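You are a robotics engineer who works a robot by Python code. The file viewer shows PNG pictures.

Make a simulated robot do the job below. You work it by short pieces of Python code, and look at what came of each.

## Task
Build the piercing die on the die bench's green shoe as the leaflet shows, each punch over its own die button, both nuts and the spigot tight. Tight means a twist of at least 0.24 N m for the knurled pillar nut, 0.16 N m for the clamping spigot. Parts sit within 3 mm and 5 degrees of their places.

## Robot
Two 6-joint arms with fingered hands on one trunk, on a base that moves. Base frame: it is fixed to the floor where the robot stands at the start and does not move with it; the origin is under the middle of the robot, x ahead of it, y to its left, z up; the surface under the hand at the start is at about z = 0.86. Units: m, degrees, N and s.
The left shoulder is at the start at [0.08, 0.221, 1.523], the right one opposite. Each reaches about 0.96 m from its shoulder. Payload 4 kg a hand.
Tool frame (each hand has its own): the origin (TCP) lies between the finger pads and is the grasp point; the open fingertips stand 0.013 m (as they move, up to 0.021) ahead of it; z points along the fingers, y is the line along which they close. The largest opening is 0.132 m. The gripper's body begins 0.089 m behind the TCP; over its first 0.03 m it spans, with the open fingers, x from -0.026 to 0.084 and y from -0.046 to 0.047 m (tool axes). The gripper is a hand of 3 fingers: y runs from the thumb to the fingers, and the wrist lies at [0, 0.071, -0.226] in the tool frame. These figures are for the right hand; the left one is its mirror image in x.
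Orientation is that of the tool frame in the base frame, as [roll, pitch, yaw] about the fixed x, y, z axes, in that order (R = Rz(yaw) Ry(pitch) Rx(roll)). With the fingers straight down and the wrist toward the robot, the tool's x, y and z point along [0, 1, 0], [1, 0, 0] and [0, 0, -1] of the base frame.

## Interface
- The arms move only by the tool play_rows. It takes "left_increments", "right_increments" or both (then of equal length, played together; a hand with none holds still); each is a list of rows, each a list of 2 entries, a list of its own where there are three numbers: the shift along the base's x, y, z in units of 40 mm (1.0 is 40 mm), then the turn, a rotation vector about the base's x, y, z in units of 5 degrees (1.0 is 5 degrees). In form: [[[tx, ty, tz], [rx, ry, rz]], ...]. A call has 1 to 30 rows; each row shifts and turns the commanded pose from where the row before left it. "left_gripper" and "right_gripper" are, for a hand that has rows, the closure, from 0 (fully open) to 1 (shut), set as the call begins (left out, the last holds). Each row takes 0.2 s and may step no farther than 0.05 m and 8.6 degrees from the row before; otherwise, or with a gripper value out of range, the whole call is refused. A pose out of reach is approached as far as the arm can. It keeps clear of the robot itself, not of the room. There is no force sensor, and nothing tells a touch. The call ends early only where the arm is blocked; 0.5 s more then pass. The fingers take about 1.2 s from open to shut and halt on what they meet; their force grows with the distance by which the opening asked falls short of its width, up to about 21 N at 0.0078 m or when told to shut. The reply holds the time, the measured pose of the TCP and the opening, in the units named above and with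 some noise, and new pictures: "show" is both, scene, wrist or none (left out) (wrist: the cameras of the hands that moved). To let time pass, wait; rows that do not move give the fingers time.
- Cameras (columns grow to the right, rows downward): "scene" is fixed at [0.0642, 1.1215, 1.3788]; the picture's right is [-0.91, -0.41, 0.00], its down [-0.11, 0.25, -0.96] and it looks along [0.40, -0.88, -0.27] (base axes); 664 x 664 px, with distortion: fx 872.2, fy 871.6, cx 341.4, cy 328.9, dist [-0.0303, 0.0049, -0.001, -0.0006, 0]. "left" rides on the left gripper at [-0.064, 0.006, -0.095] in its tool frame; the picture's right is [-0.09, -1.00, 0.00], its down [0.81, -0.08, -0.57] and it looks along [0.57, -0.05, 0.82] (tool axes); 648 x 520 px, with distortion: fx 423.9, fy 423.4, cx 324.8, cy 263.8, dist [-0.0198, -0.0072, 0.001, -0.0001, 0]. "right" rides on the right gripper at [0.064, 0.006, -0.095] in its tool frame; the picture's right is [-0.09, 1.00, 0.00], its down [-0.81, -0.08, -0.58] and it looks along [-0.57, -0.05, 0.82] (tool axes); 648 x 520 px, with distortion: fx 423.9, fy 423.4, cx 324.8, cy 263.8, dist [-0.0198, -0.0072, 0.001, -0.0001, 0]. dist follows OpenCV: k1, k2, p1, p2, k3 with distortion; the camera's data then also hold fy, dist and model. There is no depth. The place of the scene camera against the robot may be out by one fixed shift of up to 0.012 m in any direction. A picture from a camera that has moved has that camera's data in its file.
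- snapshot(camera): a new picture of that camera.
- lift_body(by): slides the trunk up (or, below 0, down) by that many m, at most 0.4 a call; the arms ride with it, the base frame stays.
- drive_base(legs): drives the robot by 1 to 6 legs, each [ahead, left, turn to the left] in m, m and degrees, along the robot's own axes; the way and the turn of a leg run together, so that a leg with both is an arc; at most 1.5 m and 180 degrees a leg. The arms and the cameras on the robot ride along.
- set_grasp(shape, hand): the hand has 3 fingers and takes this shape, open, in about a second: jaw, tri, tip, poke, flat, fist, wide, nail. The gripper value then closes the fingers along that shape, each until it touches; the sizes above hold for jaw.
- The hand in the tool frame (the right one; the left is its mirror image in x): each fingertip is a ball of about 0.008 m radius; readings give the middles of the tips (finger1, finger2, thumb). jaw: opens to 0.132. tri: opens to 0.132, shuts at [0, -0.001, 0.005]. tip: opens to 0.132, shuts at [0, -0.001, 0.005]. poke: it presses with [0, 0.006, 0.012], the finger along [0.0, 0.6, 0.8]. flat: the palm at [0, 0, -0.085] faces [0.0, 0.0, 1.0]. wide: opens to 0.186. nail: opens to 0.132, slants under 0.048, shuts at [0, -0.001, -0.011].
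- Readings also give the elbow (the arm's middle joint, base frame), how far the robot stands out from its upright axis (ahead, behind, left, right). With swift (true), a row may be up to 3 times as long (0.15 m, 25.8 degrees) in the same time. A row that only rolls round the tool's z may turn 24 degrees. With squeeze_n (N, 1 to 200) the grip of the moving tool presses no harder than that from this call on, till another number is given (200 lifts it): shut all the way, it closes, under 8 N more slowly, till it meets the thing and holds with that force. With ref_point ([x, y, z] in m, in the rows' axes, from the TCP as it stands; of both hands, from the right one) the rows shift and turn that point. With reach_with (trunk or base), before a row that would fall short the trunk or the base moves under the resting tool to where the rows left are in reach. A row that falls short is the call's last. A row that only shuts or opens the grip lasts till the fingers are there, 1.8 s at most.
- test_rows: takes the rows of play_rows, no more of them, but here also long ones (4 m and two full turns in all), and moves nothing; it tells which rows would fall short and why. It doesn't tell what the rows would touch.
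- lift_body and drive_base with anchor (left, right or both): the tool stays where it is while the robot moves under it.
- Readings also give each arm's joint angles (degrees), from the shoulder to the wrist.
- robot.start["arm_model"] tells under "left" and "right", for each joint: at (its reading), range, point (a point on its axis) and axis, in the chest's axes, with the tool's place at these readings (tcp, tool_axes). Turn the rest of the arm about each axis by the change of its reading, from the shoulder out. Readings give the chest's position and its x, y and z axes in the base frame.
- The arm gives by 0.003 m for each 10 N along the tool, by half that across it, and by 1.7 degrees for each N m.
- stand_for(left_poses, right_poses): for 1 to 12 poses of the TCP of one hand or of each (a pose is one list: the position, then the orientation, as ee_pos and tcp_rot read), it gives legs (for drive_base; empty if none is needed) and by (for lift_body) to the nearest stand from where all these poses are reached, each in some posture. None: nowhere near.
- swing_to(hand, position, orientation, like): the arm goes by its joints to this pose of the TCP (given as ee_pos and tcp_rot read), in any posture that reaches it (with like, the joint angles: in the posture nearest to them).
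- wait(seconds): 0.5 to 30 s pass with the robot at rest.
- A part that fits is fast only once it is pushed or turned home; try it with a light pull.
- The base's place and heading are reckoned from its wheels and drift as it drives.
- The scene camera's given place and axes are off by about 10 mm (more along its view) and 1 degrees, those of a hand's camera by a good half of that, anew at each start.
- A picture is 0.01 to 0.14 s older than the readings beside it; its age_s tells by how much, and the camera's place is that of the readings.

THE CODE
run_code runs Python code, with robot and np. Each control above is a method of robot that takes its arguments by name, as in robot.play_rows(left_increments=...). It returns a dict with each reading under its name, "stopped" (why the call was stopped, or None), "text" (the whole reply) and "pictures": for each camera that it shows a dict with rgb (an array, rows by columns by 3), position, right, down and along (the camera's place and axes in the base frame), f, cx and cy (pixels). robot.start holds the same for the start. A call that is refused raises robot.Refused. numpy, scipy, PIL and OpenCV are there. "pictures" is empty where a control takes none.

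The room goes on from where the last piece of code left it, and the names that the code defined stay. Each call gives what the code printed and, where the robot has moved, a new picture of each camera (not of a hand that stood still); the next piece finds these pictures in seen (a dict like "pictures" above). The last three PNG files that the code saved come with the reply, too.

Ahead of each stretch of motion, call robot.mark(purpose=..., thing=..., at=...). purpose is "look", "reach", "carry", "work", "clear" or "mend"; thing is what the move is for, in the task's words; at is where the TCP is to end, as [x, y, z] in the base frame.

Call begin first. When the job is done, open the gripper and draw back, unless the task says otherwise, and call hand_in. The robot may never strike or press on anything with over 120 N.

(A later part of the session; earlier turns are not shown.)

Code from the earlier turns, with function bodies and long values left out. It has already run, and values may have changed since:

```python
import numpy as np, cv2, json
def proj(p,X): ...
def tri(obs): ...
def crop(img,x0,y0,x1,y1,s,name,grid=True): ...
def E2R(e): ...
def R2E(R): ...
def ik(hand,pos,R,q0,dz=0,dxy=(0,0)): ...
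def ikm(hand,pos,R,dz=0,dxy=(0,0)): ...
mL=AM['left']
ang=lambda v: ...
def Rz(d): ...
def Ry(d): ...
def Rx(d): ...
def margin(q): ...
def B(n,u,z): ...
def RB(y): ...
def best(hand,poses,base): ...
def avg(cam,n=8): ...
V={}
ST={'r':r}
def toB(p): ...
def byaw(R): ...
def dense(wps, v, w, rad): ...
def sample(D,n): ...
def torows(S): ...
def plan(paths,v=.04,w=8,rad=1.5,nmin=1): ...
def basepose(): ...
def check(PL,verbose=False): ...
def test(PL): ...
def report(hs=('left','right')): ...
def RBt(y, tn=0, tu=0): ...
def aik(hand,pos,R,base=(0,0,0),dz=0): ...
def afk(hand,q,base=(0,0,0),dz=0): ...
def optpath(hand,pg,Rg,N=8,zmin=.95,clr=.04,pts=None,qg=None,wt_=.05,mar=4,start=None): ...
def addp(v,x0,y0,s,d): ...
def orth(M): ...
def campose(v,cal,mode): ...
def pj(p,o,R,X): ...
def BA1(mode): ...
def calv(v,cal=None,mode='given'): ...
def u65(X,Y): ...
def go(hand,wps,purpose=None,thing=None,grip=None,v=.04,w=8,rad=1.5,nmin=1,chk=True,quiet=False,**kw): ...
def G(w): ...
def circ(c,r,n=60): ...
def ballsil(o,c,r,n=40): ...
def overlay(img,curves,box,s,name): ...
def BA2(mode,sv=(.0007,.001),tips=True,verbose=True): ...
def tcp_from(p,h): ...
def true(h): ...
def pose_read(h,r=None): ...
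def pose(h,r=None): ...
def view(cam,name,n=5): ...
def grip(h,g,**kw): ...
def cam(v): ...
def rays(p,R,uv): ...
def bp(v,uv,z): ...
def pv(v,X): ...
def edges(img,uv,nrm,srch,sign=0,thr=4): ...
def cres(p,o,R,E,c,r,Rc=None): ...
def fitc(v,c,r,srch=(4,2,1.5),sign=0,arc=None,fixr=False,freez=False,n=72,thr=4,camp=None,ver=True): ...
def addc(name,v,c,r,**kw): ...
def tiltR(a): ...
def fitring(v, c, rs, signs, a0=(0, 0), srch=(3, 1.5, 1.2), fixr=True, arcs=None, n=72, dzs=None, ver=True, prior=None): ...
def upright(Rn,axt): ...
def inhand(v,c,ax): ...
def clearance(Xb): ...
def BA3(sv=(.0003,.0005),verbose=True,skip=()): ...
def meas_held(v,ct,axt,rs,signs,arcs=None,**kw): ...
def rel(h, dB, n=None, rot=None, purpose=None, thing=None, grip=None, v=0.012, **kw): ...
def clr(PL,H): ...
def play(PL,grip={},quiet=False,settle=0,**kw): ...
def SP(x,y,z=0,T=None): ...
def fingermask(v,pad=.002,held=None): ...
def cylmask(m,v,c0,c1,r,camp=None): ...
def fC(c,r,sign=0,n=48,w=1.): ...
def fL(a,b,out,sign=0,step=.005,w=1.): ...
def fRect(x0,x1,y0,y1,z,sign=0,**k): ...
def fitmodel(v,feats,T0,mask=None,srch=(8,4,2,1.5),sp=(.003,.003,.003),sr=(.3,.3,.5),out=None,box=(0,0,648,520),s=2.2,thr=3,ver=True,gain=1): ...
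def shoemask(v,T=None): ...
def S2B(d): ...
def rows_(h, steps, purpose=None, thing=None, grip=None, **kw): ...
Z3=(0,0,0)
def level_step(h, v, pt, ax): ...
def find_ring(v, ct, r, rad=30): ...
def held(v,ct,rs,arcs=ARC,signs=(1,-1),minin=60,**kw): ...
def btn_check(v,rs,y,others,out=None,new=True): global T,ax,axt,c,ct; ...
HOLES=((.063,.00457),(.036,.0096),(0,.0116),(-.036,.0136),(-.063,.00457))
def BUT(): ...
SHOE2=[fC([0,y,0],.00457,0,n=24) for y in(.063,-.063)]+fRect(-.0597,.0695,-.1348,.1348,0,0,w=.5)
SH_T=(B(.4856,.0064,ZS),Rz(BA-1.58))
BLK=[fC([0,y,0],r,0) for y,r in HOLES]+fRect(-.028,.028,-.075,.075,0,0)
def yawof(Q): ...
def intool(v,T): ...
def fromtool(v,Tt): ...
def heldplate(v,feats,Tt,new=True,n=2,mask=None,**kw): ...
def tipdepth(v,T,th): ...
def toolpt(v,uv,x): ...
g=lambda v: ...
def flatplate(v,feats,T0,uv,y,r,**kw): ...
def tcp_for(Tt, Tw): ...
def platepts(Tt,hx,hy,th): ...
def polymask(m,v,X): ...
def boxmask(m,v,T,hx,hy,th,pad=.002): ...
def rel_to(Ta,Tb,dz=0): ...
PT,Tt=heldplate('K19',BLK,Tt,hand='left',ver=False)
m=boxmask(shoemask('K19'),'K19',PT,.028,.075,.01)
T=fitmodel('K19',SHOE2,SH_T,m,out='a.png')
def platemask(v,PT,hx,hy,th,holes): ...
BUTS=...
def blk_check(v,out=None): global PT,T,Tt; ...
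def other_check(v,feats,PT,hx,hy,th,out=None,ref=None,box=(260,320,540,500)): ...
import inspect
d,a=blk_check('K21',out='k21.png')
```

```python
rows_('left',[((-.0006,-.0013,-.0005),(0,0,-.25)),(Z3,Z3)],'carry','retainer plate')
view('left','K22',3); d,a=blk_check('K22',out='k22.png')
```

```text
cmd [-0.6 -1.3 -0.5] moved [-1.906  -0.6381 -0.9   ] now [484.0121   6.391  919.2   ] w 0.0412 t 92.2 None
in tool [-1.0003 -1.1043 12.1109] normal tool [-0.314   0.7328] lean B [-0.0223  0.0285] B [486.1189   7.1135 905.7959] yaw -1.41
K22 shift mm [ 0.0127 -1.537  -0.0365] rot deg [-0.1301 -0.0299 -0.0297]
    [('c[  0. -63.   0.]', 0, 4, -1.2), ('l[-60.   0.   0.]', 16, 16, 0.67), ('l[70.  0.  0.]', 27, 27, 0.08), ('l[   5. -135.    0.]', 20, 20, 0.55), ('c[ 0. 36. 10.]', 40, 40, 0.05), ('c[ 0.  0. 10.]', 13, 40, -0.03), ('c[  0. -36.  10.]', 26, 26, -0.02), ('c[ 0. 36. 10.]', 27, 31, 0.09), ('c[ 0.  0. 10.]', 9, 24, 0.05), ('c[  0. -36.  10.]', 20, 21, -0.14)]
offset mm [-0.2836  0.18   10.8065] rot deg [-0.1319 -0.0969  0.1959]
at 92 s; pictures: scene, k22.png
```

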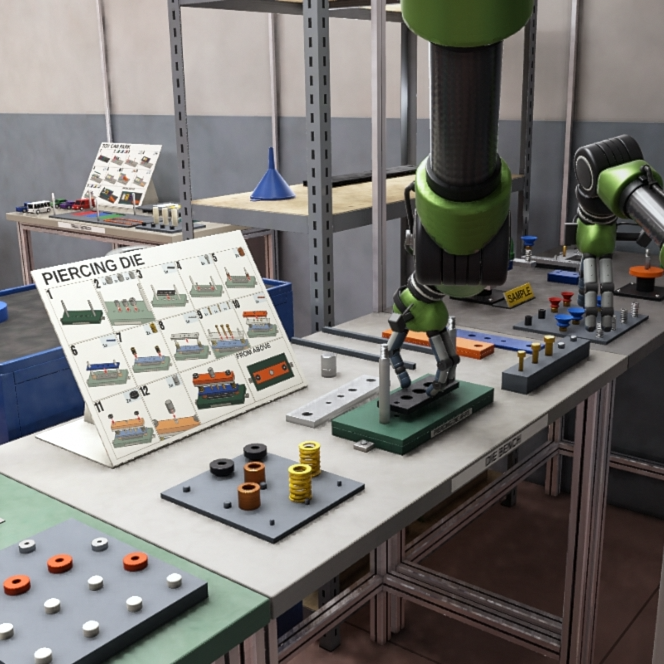

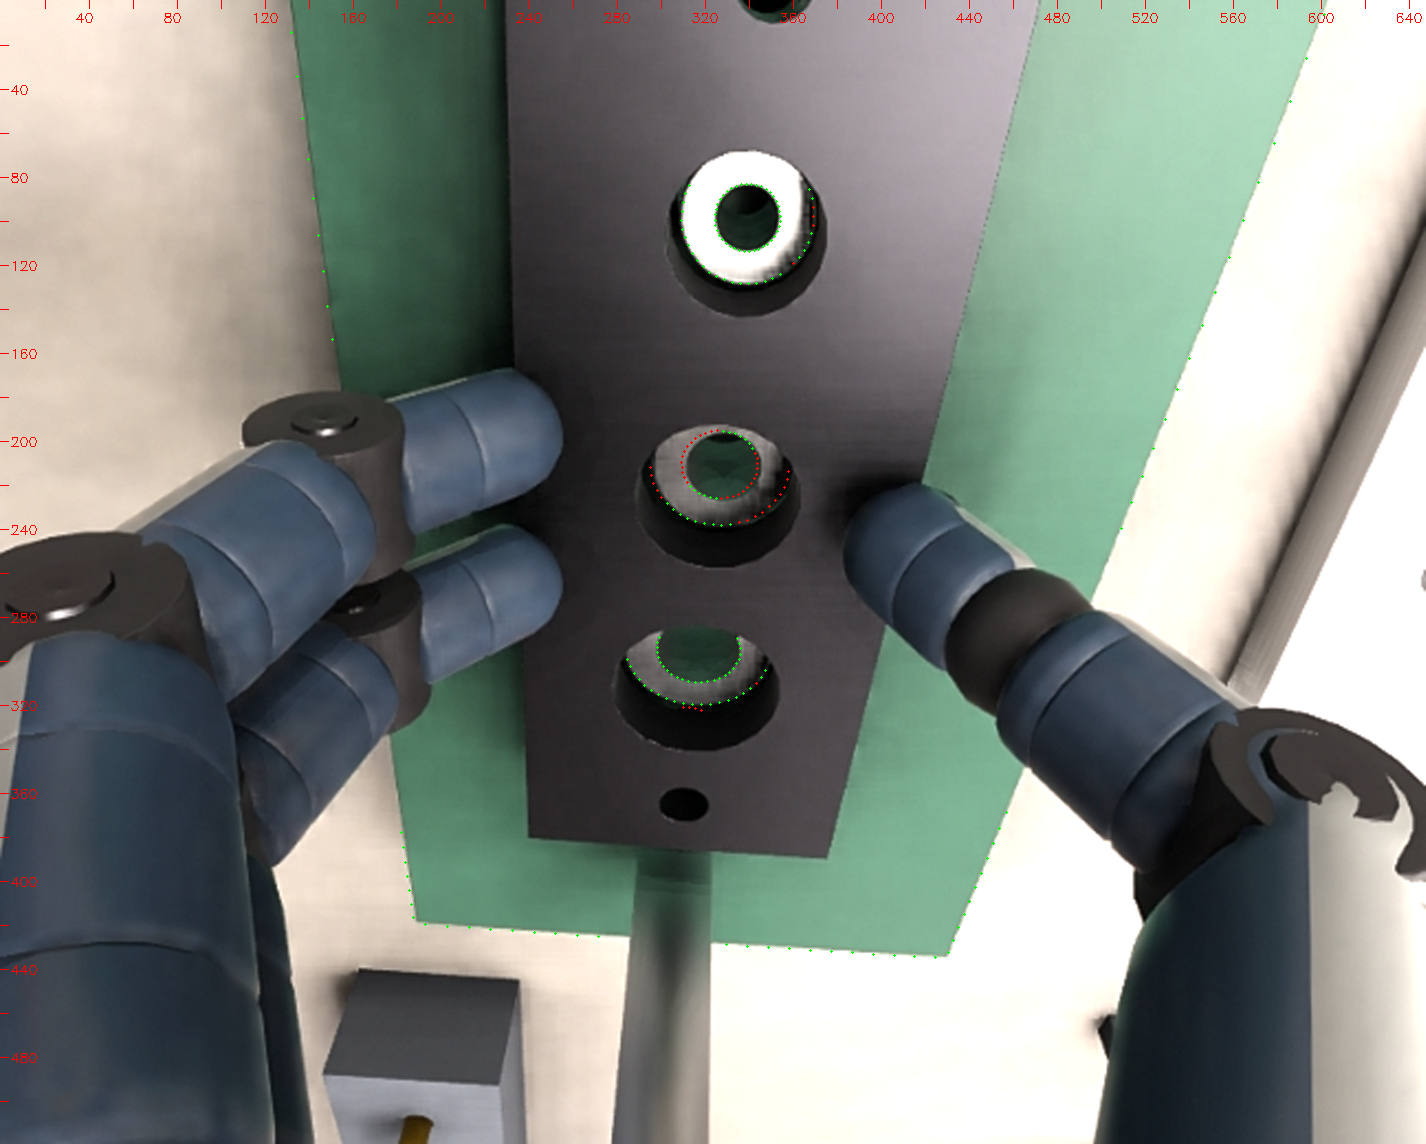

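```python
rows_('left',[((0,0,-.002),Z3),((0,0,-.003),Z3),((0,0,-.003),Z3),((0,0,-.002),Z3),(Z3,Z3)],'carry','retainer plate')
view('left','K23',3); d,a=blk_check('K23',out='k23.png')
```

```text
cmd [  0.   0. -10.] moved [ 1.3519  0.8199 -9.7   ] now [485.3641   7.2109 909.5   ] w 0.0412 t 93.4 None
in tool [-1.0079 -1.1217 12.2389] normal tool [-0.4388  0.5703] lean B [0.2177 0.1049] B [487.5894   7.7899 896.7147] yaw -1.50
K23 shift mm [0.7357 0.3983 0.2177] rot deg [-0.0284 -0.0912  0.0048]
    [('l[-60.   0.   0.]', 17, 17, -0.45), ('l[70.  0.  0.]', 28, 28, -0.19), ('l[   5. -135.    0.]', 20, 20, -0.19), ('c[ 0. 36. 10.]', 40, 40, -0.04), ('c[ 0.  0. 10.]', 34, 34, -0.05), ('c[  0. -36.  10.]', 26, 26, -0.14), ('c[ 0. 36. 10.]', 20, 20, 0.03), ('c[ 0.  0. 10.]', 18, 18, -0.08), ('c[  0. -36.  10.]', 6, 7, -0.08)]
offset mm [0.4043 0.4671 1.5078] rot deg [-0.1863  0.2321  0.0932]
at 93 s; pictures: scene, left, k23.png
```

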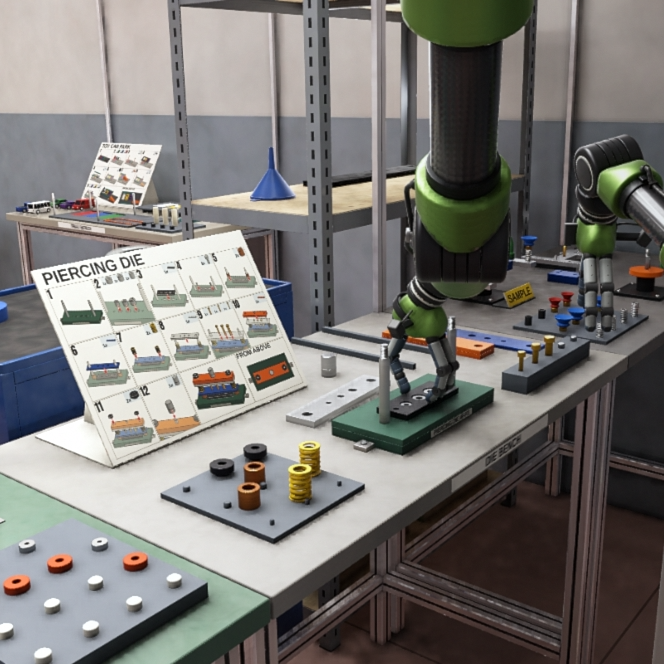

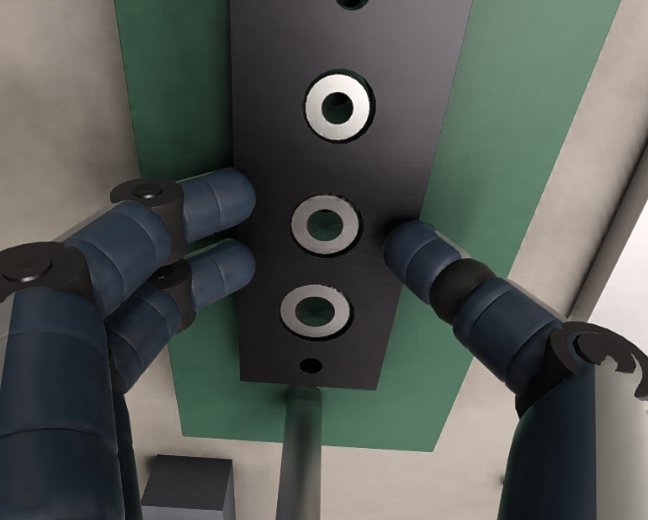

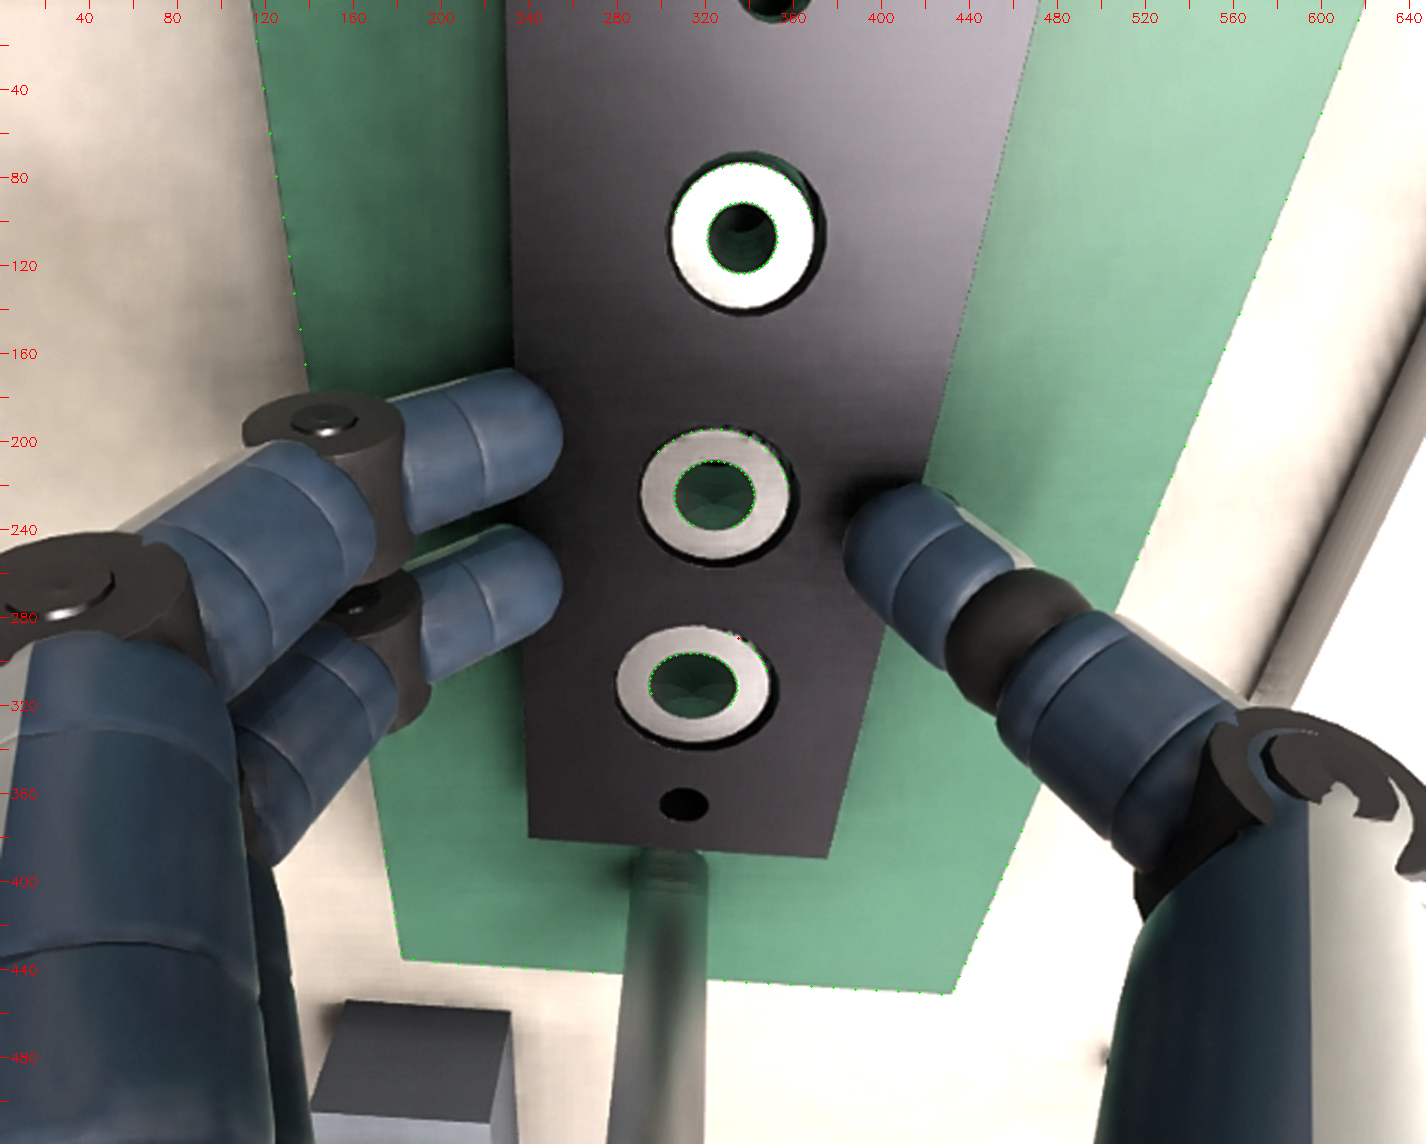

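```python
rows_('left',[((-.0003,-.0003,-.0018),Z3),(Z3,Z3)],'carry','retainer plate')
view('left','K24',3); d,a=blk_check('K24',out='k24.png')
```

```text
cmd [-0.3 -0.3 -1.8] moved [ 0.1506 -2.0168 -1.9   ] now [485.5146   5.1941 907.6   ] w 0.0412 t 94.0 None
in tool [-0.0143 -1.2176 12.7656] normal tool [-0.054   0.0148] lean B [ 0.6458 -0.3453] B [486.023    4.7129 894.3324] yaw -1.31
K24 shift mm [-1.2481 -1.3408 -0.1218] rot deg [ 0.0861 -0.1073  0.0659]
    [('l[-60.   0.   0.]', 17, 17, -0.52), ('l[70.  0.  0.]', 28, 28, -0.12), ('l[   5. -135.    0.]', 20, 20, -0.17), ('c[ 0. 36. 10.]', 40, 40, -0.06), ('c[ 0.  0. 10.]', 37, 37, -0.09), ('c[  0. -36.  10.]', 24, 24, -0.23), ('c[ 0. 36. 10.]', 4, 4, -0.04), ('c[ 0.  0. 10.]', 3, 3, -0.31), ('c[  0. -36.  10.]', 7, 10, -0.16)]
offset mm [ 0.092  -1.2394 -0.7458] rot deg [0.1678 0.7792 0.2147]
at 94 s; pictures: scene, k24.png
```

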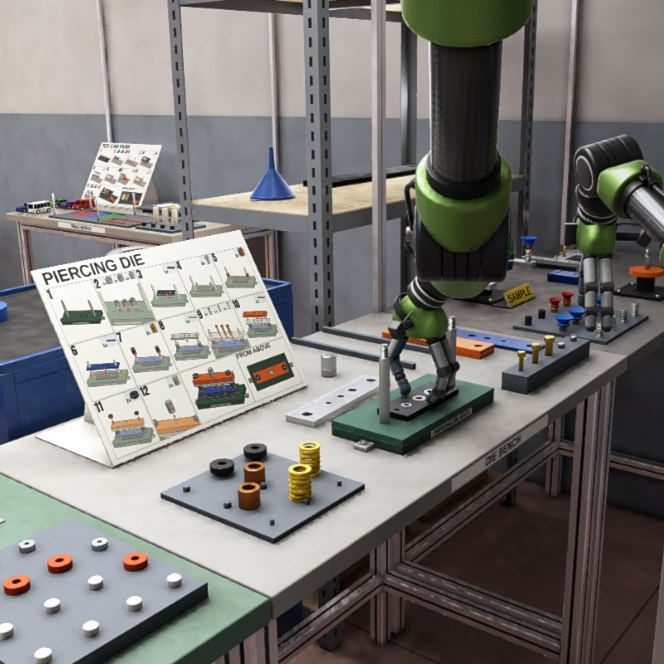

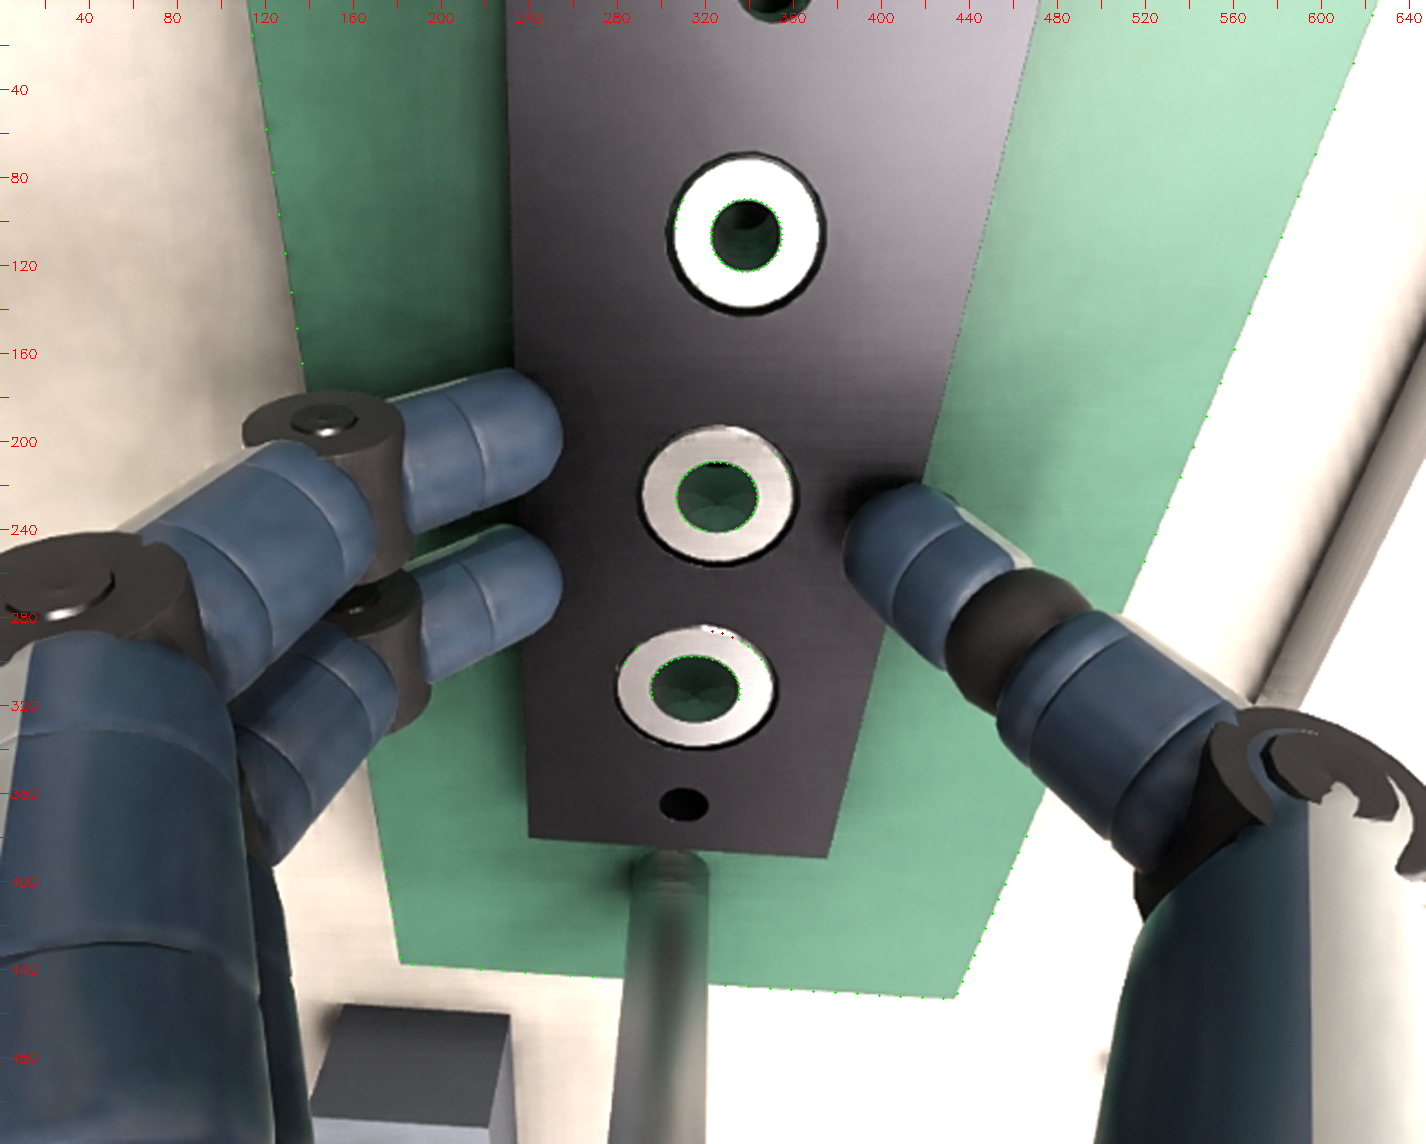

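```python
print(G(.06))
rows_('left',[(Z3,Z3),(Z3,Z3),(Z3,Z3),((0,0,.004),Z3),((0,0,.012),Z3),((0,0,.02),Z3),((0,0,.03),Z3),((0,0,.035),Z3),((0,0,.03),Z3),((0,0,.012),Z3)],'clear','retainer plate',grip=G(.062))
view('left','K25',3)
```

```text
0.5454545454545454
cmd [  0.   0. 143.] moved [ -0.5008   0.399  143.4   ] now [ 485.0138    5.5931 1051.    ] w 0.0627 t 97.2 None
at 97 s; pictures: scene, left
```

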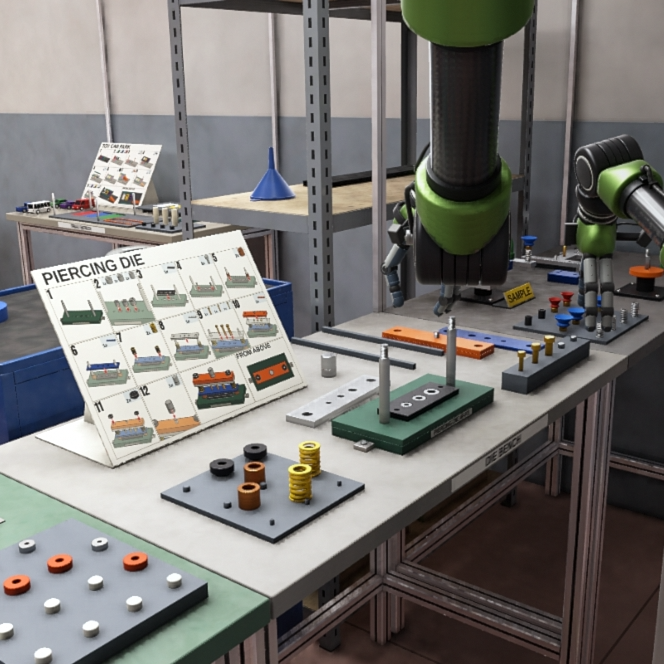

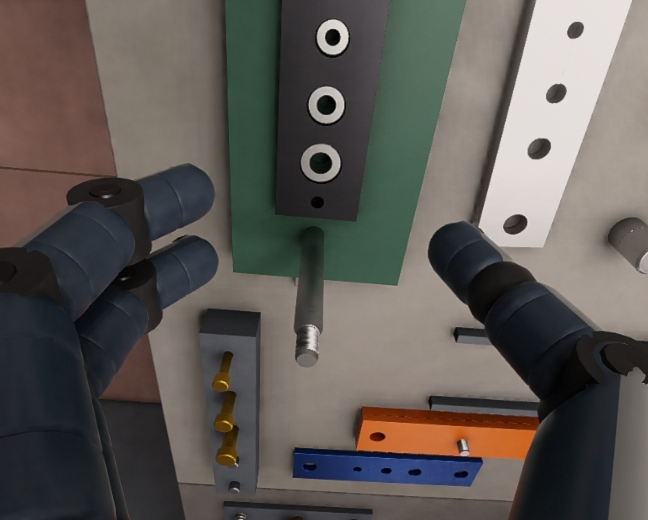

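```python
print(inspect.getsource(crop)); print(list(V.keys()))
view('left','K25',8); view('right','R25',6); view('scene','S25',12)
crop(V['K25']['rgb'],(180,290,380,520),5,'a.png')
crop(V['R25']['rgb'],(0,0,648,520),2,'b.png')
crop(V['S25']['rgb'],(20,220,320,470),5,'c.png')
```

```text
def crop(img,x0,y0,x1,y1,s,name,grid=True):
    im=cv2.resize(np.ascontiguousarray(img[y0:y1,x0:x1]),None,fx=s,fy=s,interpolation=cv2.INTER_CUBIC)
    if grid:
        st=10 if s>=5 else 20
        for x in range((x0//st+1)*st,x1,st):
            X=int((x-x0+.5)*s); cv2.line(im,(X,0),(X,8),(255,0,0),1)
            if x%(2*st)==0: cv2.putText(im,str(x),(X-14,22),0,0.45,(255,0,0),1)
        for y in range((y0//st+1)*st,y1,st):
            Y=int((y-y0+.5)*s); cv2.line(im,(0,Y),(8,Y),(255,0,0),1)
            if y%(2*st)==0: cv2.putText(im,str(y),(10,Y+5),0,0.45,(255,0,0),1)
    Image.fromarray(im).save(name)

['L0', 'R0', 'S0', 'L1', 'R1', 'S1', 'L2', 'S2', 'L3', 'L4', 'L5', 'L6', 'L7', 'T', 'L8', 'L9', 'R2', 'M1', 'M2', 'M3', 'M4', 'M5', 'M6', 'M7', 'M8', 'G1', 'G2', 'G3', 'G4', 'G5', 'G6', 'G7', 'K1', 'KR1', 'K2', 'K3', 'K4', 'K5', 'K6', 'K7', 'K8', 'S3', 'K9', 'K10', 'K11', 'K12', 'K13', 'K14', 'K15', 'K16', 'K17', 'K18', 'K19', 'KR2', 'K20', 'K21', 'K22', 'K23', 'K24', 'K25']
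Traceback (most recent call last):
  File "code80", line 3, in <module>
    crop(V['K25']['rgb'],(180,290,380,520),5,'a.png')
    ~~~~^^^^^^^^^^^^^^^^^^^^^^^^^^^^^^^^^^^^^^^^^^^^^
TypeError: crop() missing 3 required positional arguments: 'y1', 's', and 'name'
at 97 s; pictures: none, as the robot has not moved
```

```python
def cr(v,box,s,name,gain=1):
    crop(np.clip(V[v]['rgb']*float(gain),0,255).astype(np.uint8),*box,s,name)
cr('K25',(180,290,380,520),5,'a.png',1.4)
cr('R25',(0,0,648,520),2,'b.png')
cr('S25',(20,220,320,470),5,'c.png')
```

```text
at 97 s; pictures: a.png, b.png, c.png
```

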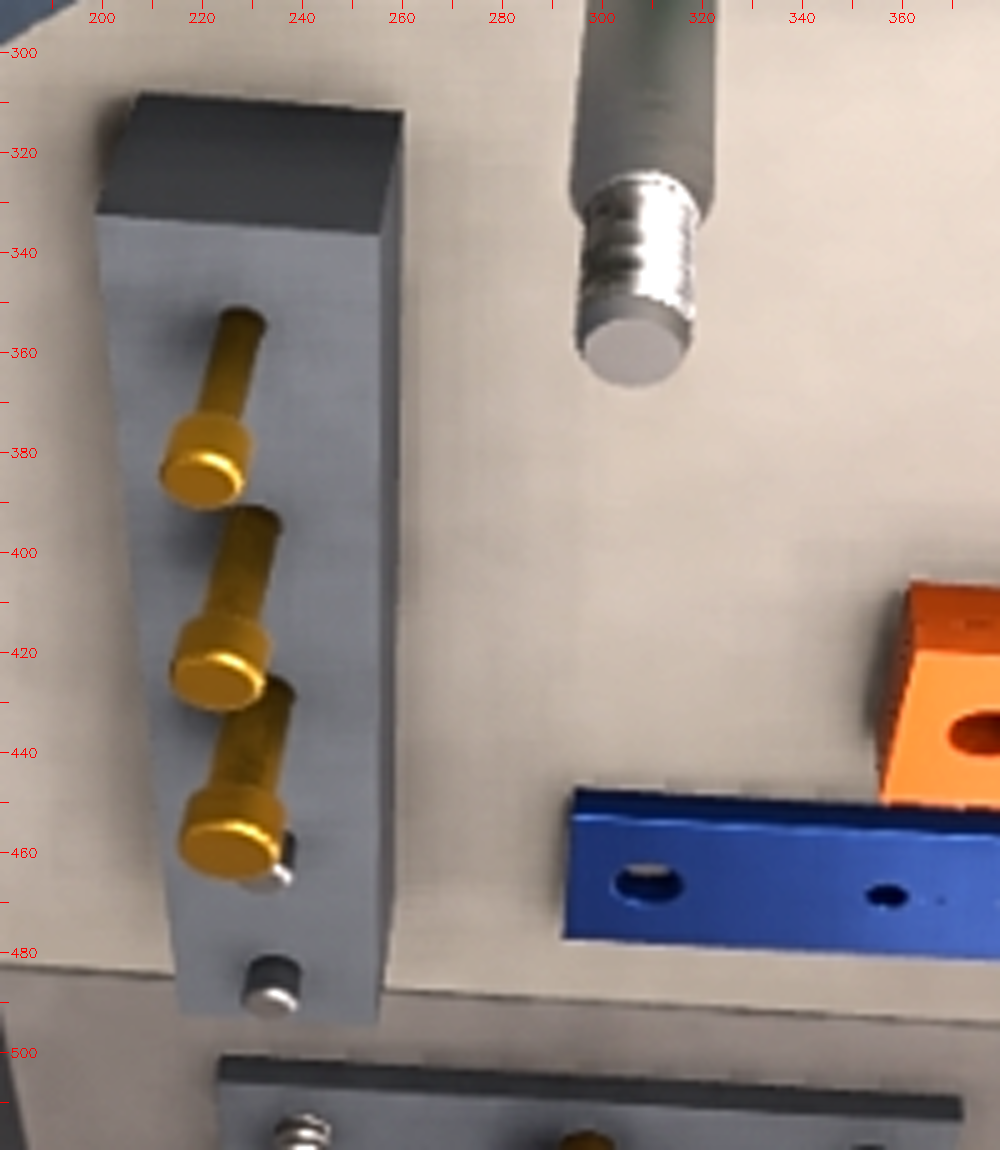

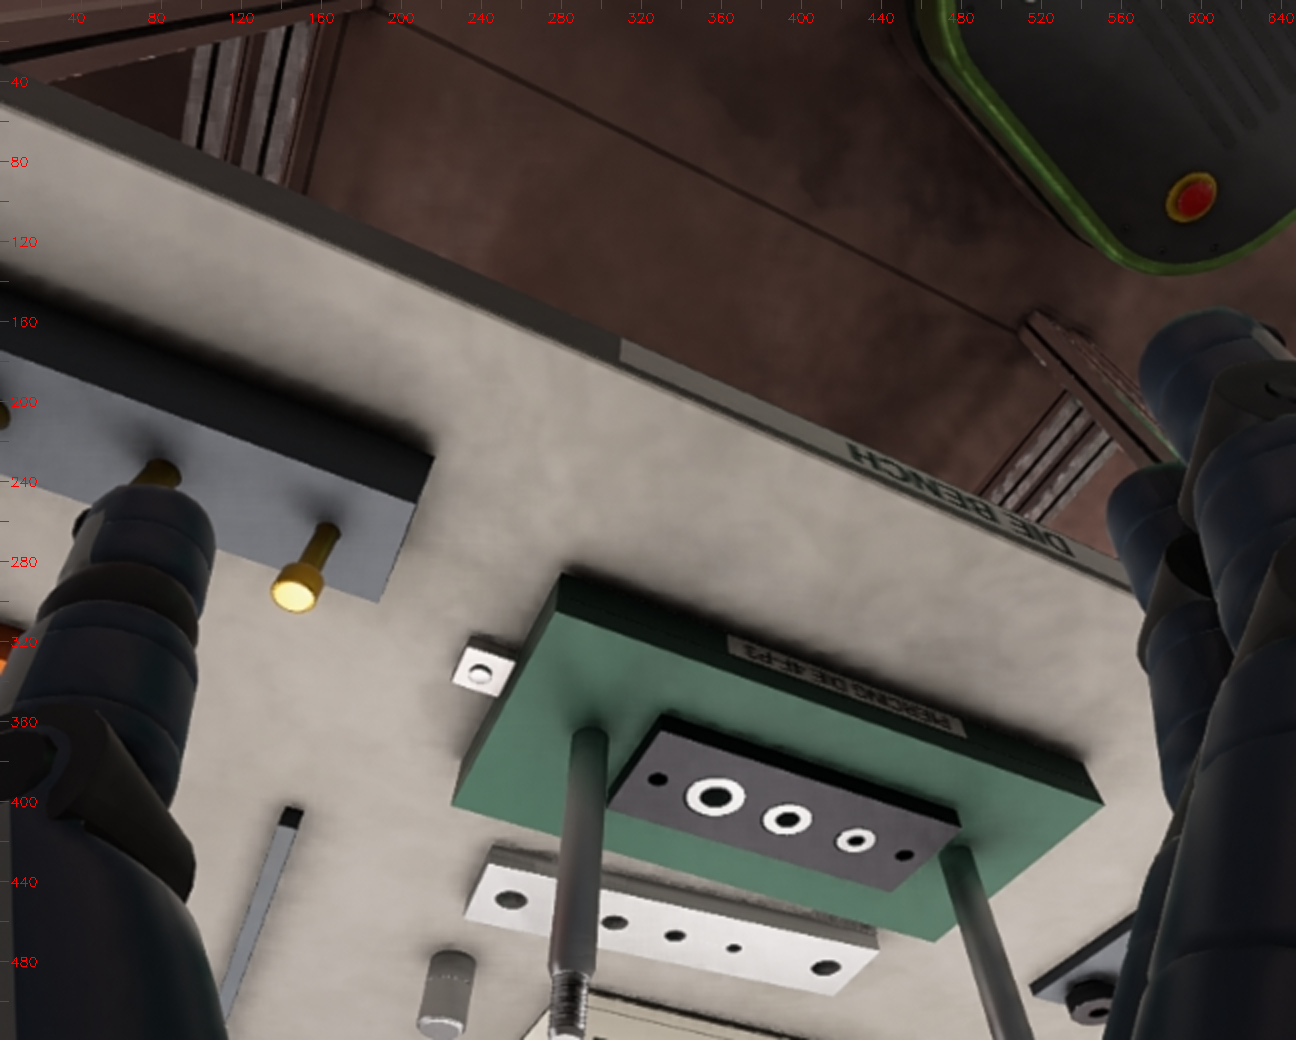

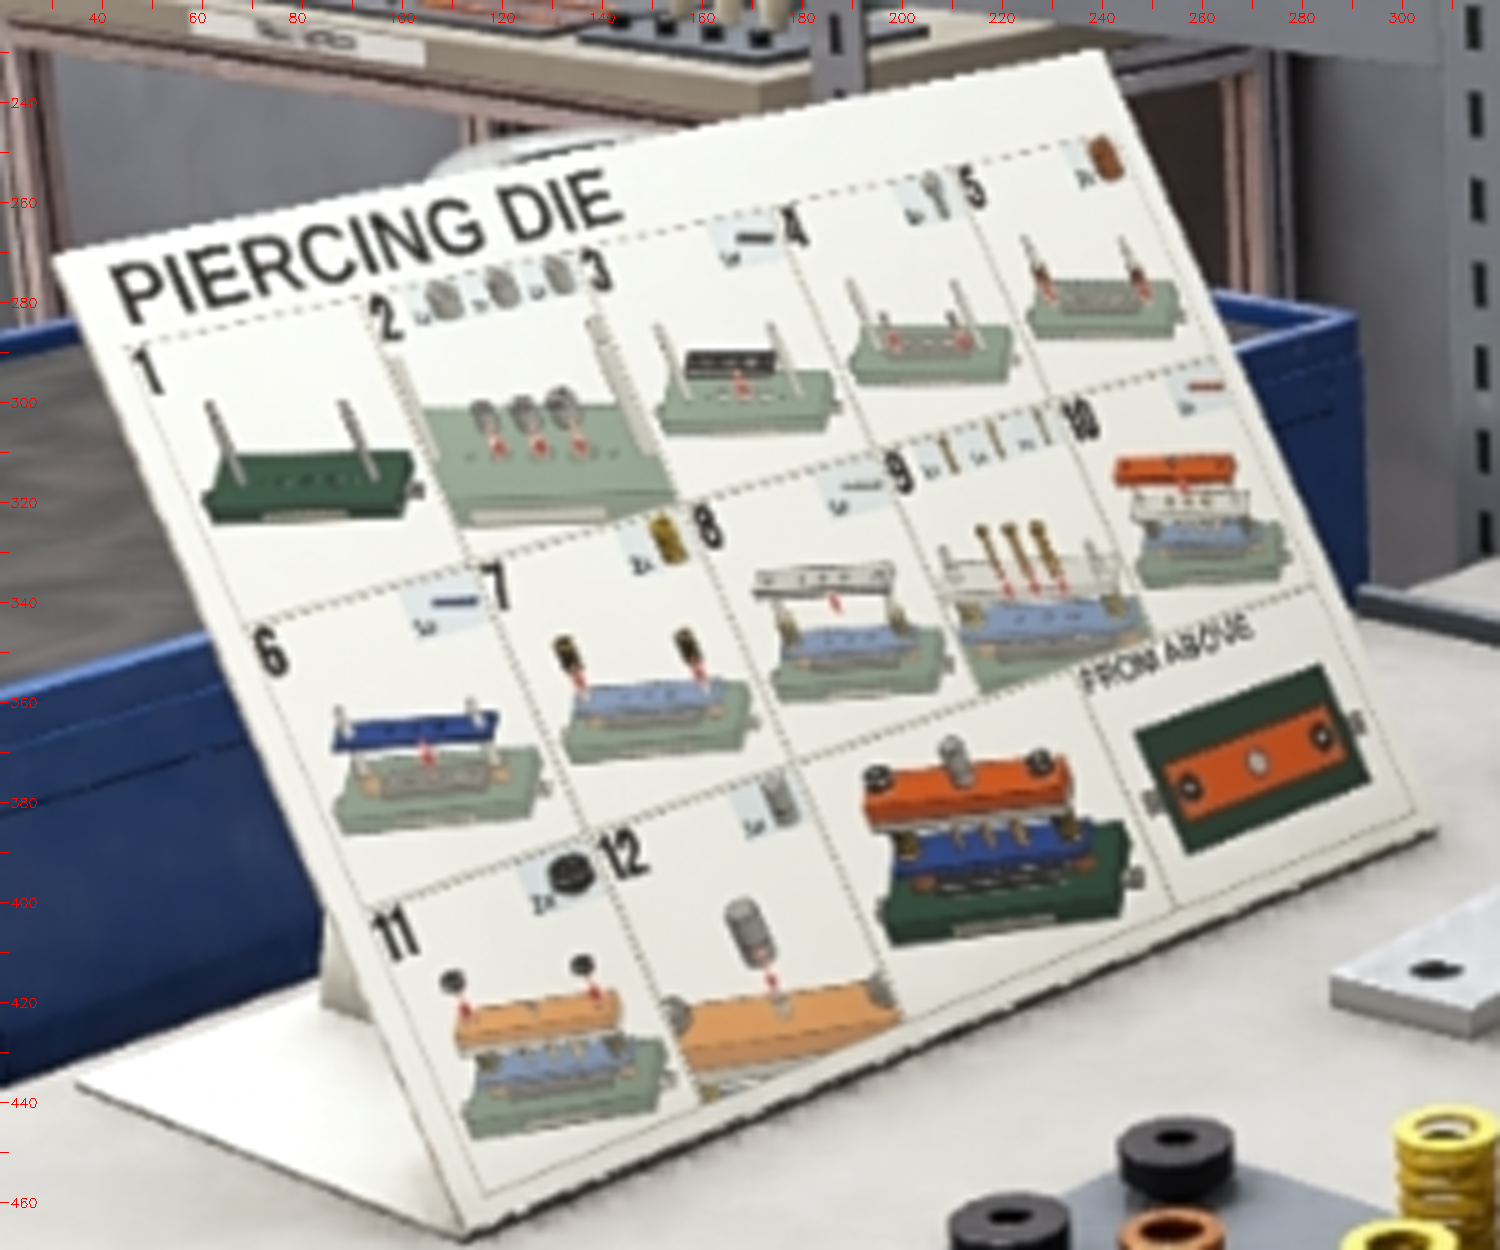

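```python
def tri(obs):
    A=np.zeros((3,3));b=np.zeros(3);L=[]
    for v,uv in obs:
        o,R=cam(v);q=bp(v,uv,.5);d=(q-o)/np.linalg.norm(q-o);M=np.eye(3)-np.outer(d,d);A+=M;b+=M@o;L.append((M,o))
    X=np.linalg.solve(A,b);return toB(X),[float(np.round(np.linalg.norm(M@(X-o))*1000,1)) for M,o in L]
print('blk corner top front +u',tri([('K25',(199,332.5)),('R25',(207.5,251))]))
print('blk corner top back +u',tri([('K25',(255.5,336.5)),('R25',(188,300))]))
print('blk corner bot front +u',tri([('K25',(207.5,308)),('R25',(216,228))]))
print('small punch top',tri([('K25',(220,385.5)),('R25',(146.5,297.5))]))
for nm,uv in dict(p_s=(228.5,354.5),p_m=(231,394),p_l=(233,428),pin1=(233.5,457),pin2=(234,484.5),c1=(215.5,492),c2=(255,494.5)).items(): print(nm,toB(bp('K25',uv,.8897)))
for z in(.897,.9): print(toB(bp('K25',(234,490),z)))
cr('S25',(480,320,620,400),9,'a.png',1.2)
print(ST['r']['text'])
```

```text
blk corner top front +u (array([ 0.3923, -0.1884,  0.8906]), [1.0, 1.0])
blk corner top back +u (array([ 0.4405, -0.1903,  0.89  ]), [0.7, 0.7])
blk corner bot front +u (array([ 0.3925, -0.1888,  0.8592]), [0.4, 0.4])
small punch top (array([ 0.416 , -0.2128,  0.9255]), [0.8, 0.8])
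p_s [ 0.4162 -0.2156  0.8897]
p_m [ 0.4153 -0.2705  0.8897]
p_l [ 0.4142 -0.3258  0.8897]
pin1 [ 0.4117 -0.3804  0.8897]
pin2 [ 0.4091 -0.4402  0.8897]
c1 [ 0.3854 -0.4603  0.8897]
c2 [ 0.4336 -0.4617  0.8897]
[ 0.4105 -0.4387  0.897 ]
[ 0.4113 -0.4327  0.9   ]
time: 97.2
left_ee_pos: [0.4742, -0.102, 1.051]
left_tcp_rot: [179.4, 0.3, -104.3]
left_grip_width: 0.0627
left_shape: jaw
left_fingertips: [[-0.0126, 0.0391, 0.0046], [0.0126, 0.0388, 0.0055], [0.0002, -0.0409, 0.0043]]
left_joint angles: [-43.9, 29.7, 0.0, 77.2, -33.4, -85.3, -124.2]
left_elbow: [0.315, 0.2406, 1.2128]
right_ee_pos: [0.2355, -0.2094, 1.0327]
right_tcp_rot: [179.9, -0.1, -162.6]
right_grip_width: 0.1317
right_shape: jaw
right_fingertips: [[0.0114, 0.0735, 0.0053], [-0.0118, 0.0739, 0.0047], [0.0004, -0.075, 0.0039]]
right_joint angles: [19.0, -13.4, 0.0, 128.5, -15.2, -77.9, -158.2]
right_elbow: [0.0003, 0.1064, 1.1511]
left joints allow a turn about the tool's z of: [40.0, -60.0]
trunk travel left (down, up): [-0.775, 0.065]
robot x, y, heading: [0.0713, 0.2981, -30.1]
stands out: [0.623, 0.29, 0.32, 0.427]
chest position: [0.0758, 0.2963, 1.5233]
chest axes: [[0.8658, -0.5003, -0.0018], [0.5003, 0.8658, 0.0011], [0.001, -0.0019, 1.0]]
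at 97 s; pictures: a.png
```

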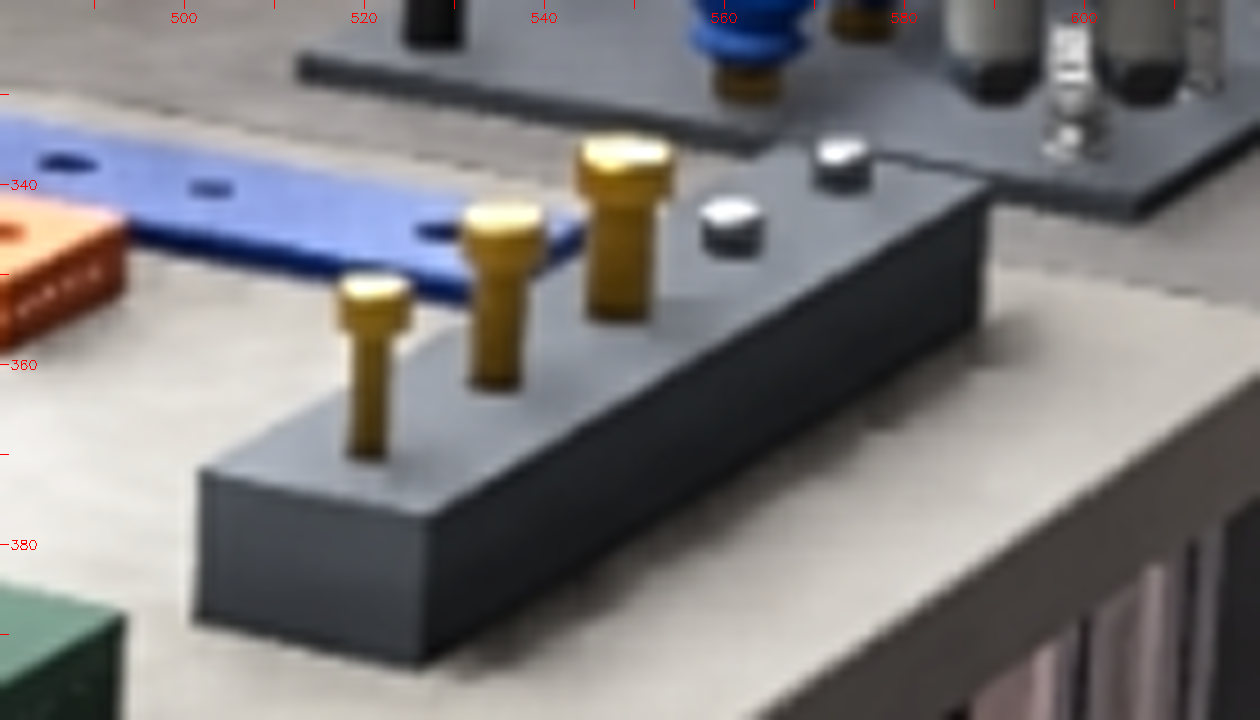

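```python
print(np.array(mL['range']))
def yawrange(h,P,base,dz=0,m=4):
    ys=np.arange(-180,180,5);ok=np.array([margin(aik(h,P,RBt(y),base,dz))>=m for y in ys])
    if ok.all(): return 'all'
    if not ok.any(): return None
    k=np.argmin(ok);ys2=np.r_[ys[k:],ys[:k]+360];ok2=np.r_[ok[k:],ok[:k],False];out=[];s=None
    for i,o in enumerate(ok2):
        if o and s is None: s=i
        if not o and s is not None: out.append((int(ys2[s]),int(ys2[i-1])));s=None
    return out
KP={'right':dict(pin1=(.4125,-.386,.904),pin2=(.411,-.441,.904),pinL=(.488,.063,.92),pinR=(.484,-.063,.92),blue=(.612,-.45,.874),top=(.486,0,1.03),low=(.486,0,.93),alu=(.6306,.0136,.874),pS=(.416,-.221,.926),org=(.662,-.3526,.876),spg=(.733,-.087,.898),nutR=(.4835,-.094,1.0),stud=(.486,0,1.03)),
 'left':dict(spA=(.497,.386,.893),sprB=(.493,.269,.908),nutA=(.591,.337,.88),pilL=(.4886,.0957,1.0),pilR=(.4835,-.094,1.0),pilRhi=(.4835,-.094,1.05),stud=(.486,0,1.03))}
for bs in [(0,0,0),(0,0,-12.8)]:
    print(bs)
    for h in KP:
        for k,P in KP[h].items(): print('  ',h,k,yawrange(h,B(*P),bs))
```

```text
[[-107.  107.]
 [ -66.  124.]
 [   0.    0.]
 [   2.  147.]
 [-164.  164.]
 [-115.  115.]
 [-172.  172.]]
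(0, 0, 0)
   right pin1 [(-115, -20), (130, 225)]
   right pin2 [(-120, -25), (125, 220)]
   right pinL [(-165, -65), (-45, 55)]
   right pinR [(-170, -80), (-60, 35)]
   right blue [(-110, 5), (120, 230)]
   right top [(-145, -75), (-50, 20)]
   right low [(-165, -70), (-50, 40)]
   right alu [(-55, 55), (170, 285)]
   right pS [(-85, 5), (170, 255)]
   right org [(-95, 5), (140, 245)]
   right spg [(-155, -90), (-70, -5)]
   right nutR [(-160, -85), (-60, 10)]
   right stud [(-145, -75), (-50, 20)]
   left spA [(-60, 55), (160, 280)]
   left sprB [(-75, 30), (160, 265)]
   left nutA [(-70, 25), (175, 270)]
   left pilL [(-95, -15), (160, 240)]
   left pilR [(-115, -20), (130, 220)]
   left pilRhi [(-110, -30), (140, 220)]
   left stud [(-105, -25), (150, 230)]
(0, 0, -12.8)
   right pin1 [(-105, -10), (135, 235)]
   right pin2 [(-115, -15), (130, 225)]
   right pinL [(-170, -65), (-45, 60)]
   right pinR [(-175, -80), (-60, 40)]
   right blue [(-105, -20), (155, 235)]
   right top [(-145, -75), (-50, 25)]
   right low [(-170, -75), (-50, 45)]
   right alu [(-145, -75), (-55, 10)]
   right pS [(-80, 10), (170, 260)]
   right org [(-95, -25), (175, 250)]
   right spg [(-105, -85), (-70, -50)]
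   right nutR [(-160, -85), (-60, 15)]
   right stud [(-145, -75), (-50, 25)]
   left spA [(-60, 50), (175, 280)]
   left sprB [(-75, 25), (170, 265)]
   left nutA [(-65, 95), (110, 275)]
   left pilL [(-95, -20), (165, 240)]
   left pilR [(-115, -30), (135, 220)]
   left pilRhi [(-115, -40), (145, 220)]
   left stud [(-105, -35), (155, 230)]
at 97 s; pictures: none, as the robot has not moved
```

```python
m=robot.start['arm_model']['right'];print({k:np.round(np.array(v),3).tolist() for k,v in m.items()})
TA=np.array(m['tool_axes']);print('j7 axis in tool',TA@np.array(m['axis'][6]), 'wrist in tool',TA@(np.array(m['point'][6])-np.array(m['tcp'])))
for dz in(0,.06):
  for d in(.35,.42,.48,.53,.58):
    print(dz,d,[yawrange('right',np.array([.08+d,-.221,z]),(0,0,0),dz) for z in(1.0,1.03)])
```

```text
Traceback (most recent call last):
  File "code84", line 1, in <module>
    m=robot.start['arm_model']['right'];print({k:np.round(np.array(v),3).tolist() for k,v in m.items()})
                                                 ~~~~~~~~^^^^^^^^^^^^^^^
numpy._core._exceptions._UFuncOutputCastingError: Cannot cast ufunc 'multiply' output from dtype('float64') to dtype('bool') with casting rule 'same_kind'
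at 97 s; pictures: none, as the robot has not moved
```

```python
m=robot.start['arm_model']['right'];print(m)
TA=np.array(m['tool_axes']);print('j7 axis in tool',TA@np.array(m['axis'][6]), 'wrist in tool',TA@(np.array(m['point'][6])-np.array(m['tcp'])))
for dz in(0,.06):
  for d in(.35,.42,.48,.53,.58):
    print(dz,d,[yawrange('right',np.array([.08+d,-.221,z]),(0,0,0),dz) for z in(1.0,1.03)])
```

```text
{'at': [-5.17, 61.14, 0.0, 7.36, 3.48, -108.18, 5.06], 'range': [[-107.0, 107.0], [-66.0, 124.0], [0.0, 0.0], [2.0, 147.0], [-164.0, 164.0], [-115.0, 115.0], [-172.0, 172.0]], 'point': [[0.0736, -0.2211, 0.104], [0.074, -0.2211, 0.0004], [0.1724, -0.2122, -0.0535], [0.4199, -0.1898, -0.146], [0.5078, -0.1819, -0.2211], [0.7236, -0.1623, -0.3055], [0.679, -0.1623, -0.3594]], 'axis': [[0.0039, 0.0002, -1.0], [0.0902, -0.9959, 0.0002], [0.0, 0.0, 0.0], [0.0902, -0.9959, 0.0002], [0.9281, 0.084, -0.3628], [0.0681, -0.9961, -0.0563], [-0.6374, 0.0, -0.7705]], 'slides': [False, False, False, False, False, False, False], 'tcp': [0.6545, -0.1623, -0.5316], 'tool_axes': [[-0.0001, 1.0, 0.0001], [1.0, 0.0001, 0.007], [0.007, 0.0001, -1.0]]}
j7 axis in tool [-0.     -0.6428  0.766 ] wrist in tool [ 0.      0.0257 -0.172 ]
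0 0.35 [[(-160, -90), (-65, 5)], [(-155, -90), (-65, 0)]]
0 0.42 [[(-165, -90), (-65, 10)], [(-160, -90), (-65, 5)]]
0 0.48 [[(-170, -90), (-65, 15)], [(-165, -90), (-65, 10)]]
0 0.53 [[(-65, 25), (180, 270)], [(-170, -90), (-65, 15)]]
0 0.58 [[(-65, 35), (170, 270)], [(-65, 25), (180, 270)]]
0.06 0.35 [[(-175, -90), (-65, 20)], [(-170, -90), (-65, 15)]]
0.06 0.42 [[(-65, 25), (180, 270)], [(-170, -90), (-65, 15)]]
0.06 0.48 [[(-65, 30), (175, 270)], [(-175, -90), (-65, 25)]]
0.06 0.53 [[(-65, 40), (165, 270)], [(-65, 30), (175, 270)]]
0.06 0.58 [[(-65, 55), (150, 270)], [(-65, 50), (85, 85), (155, 270)]]
at 97 s; pictures: none, as the robot has not moved
```

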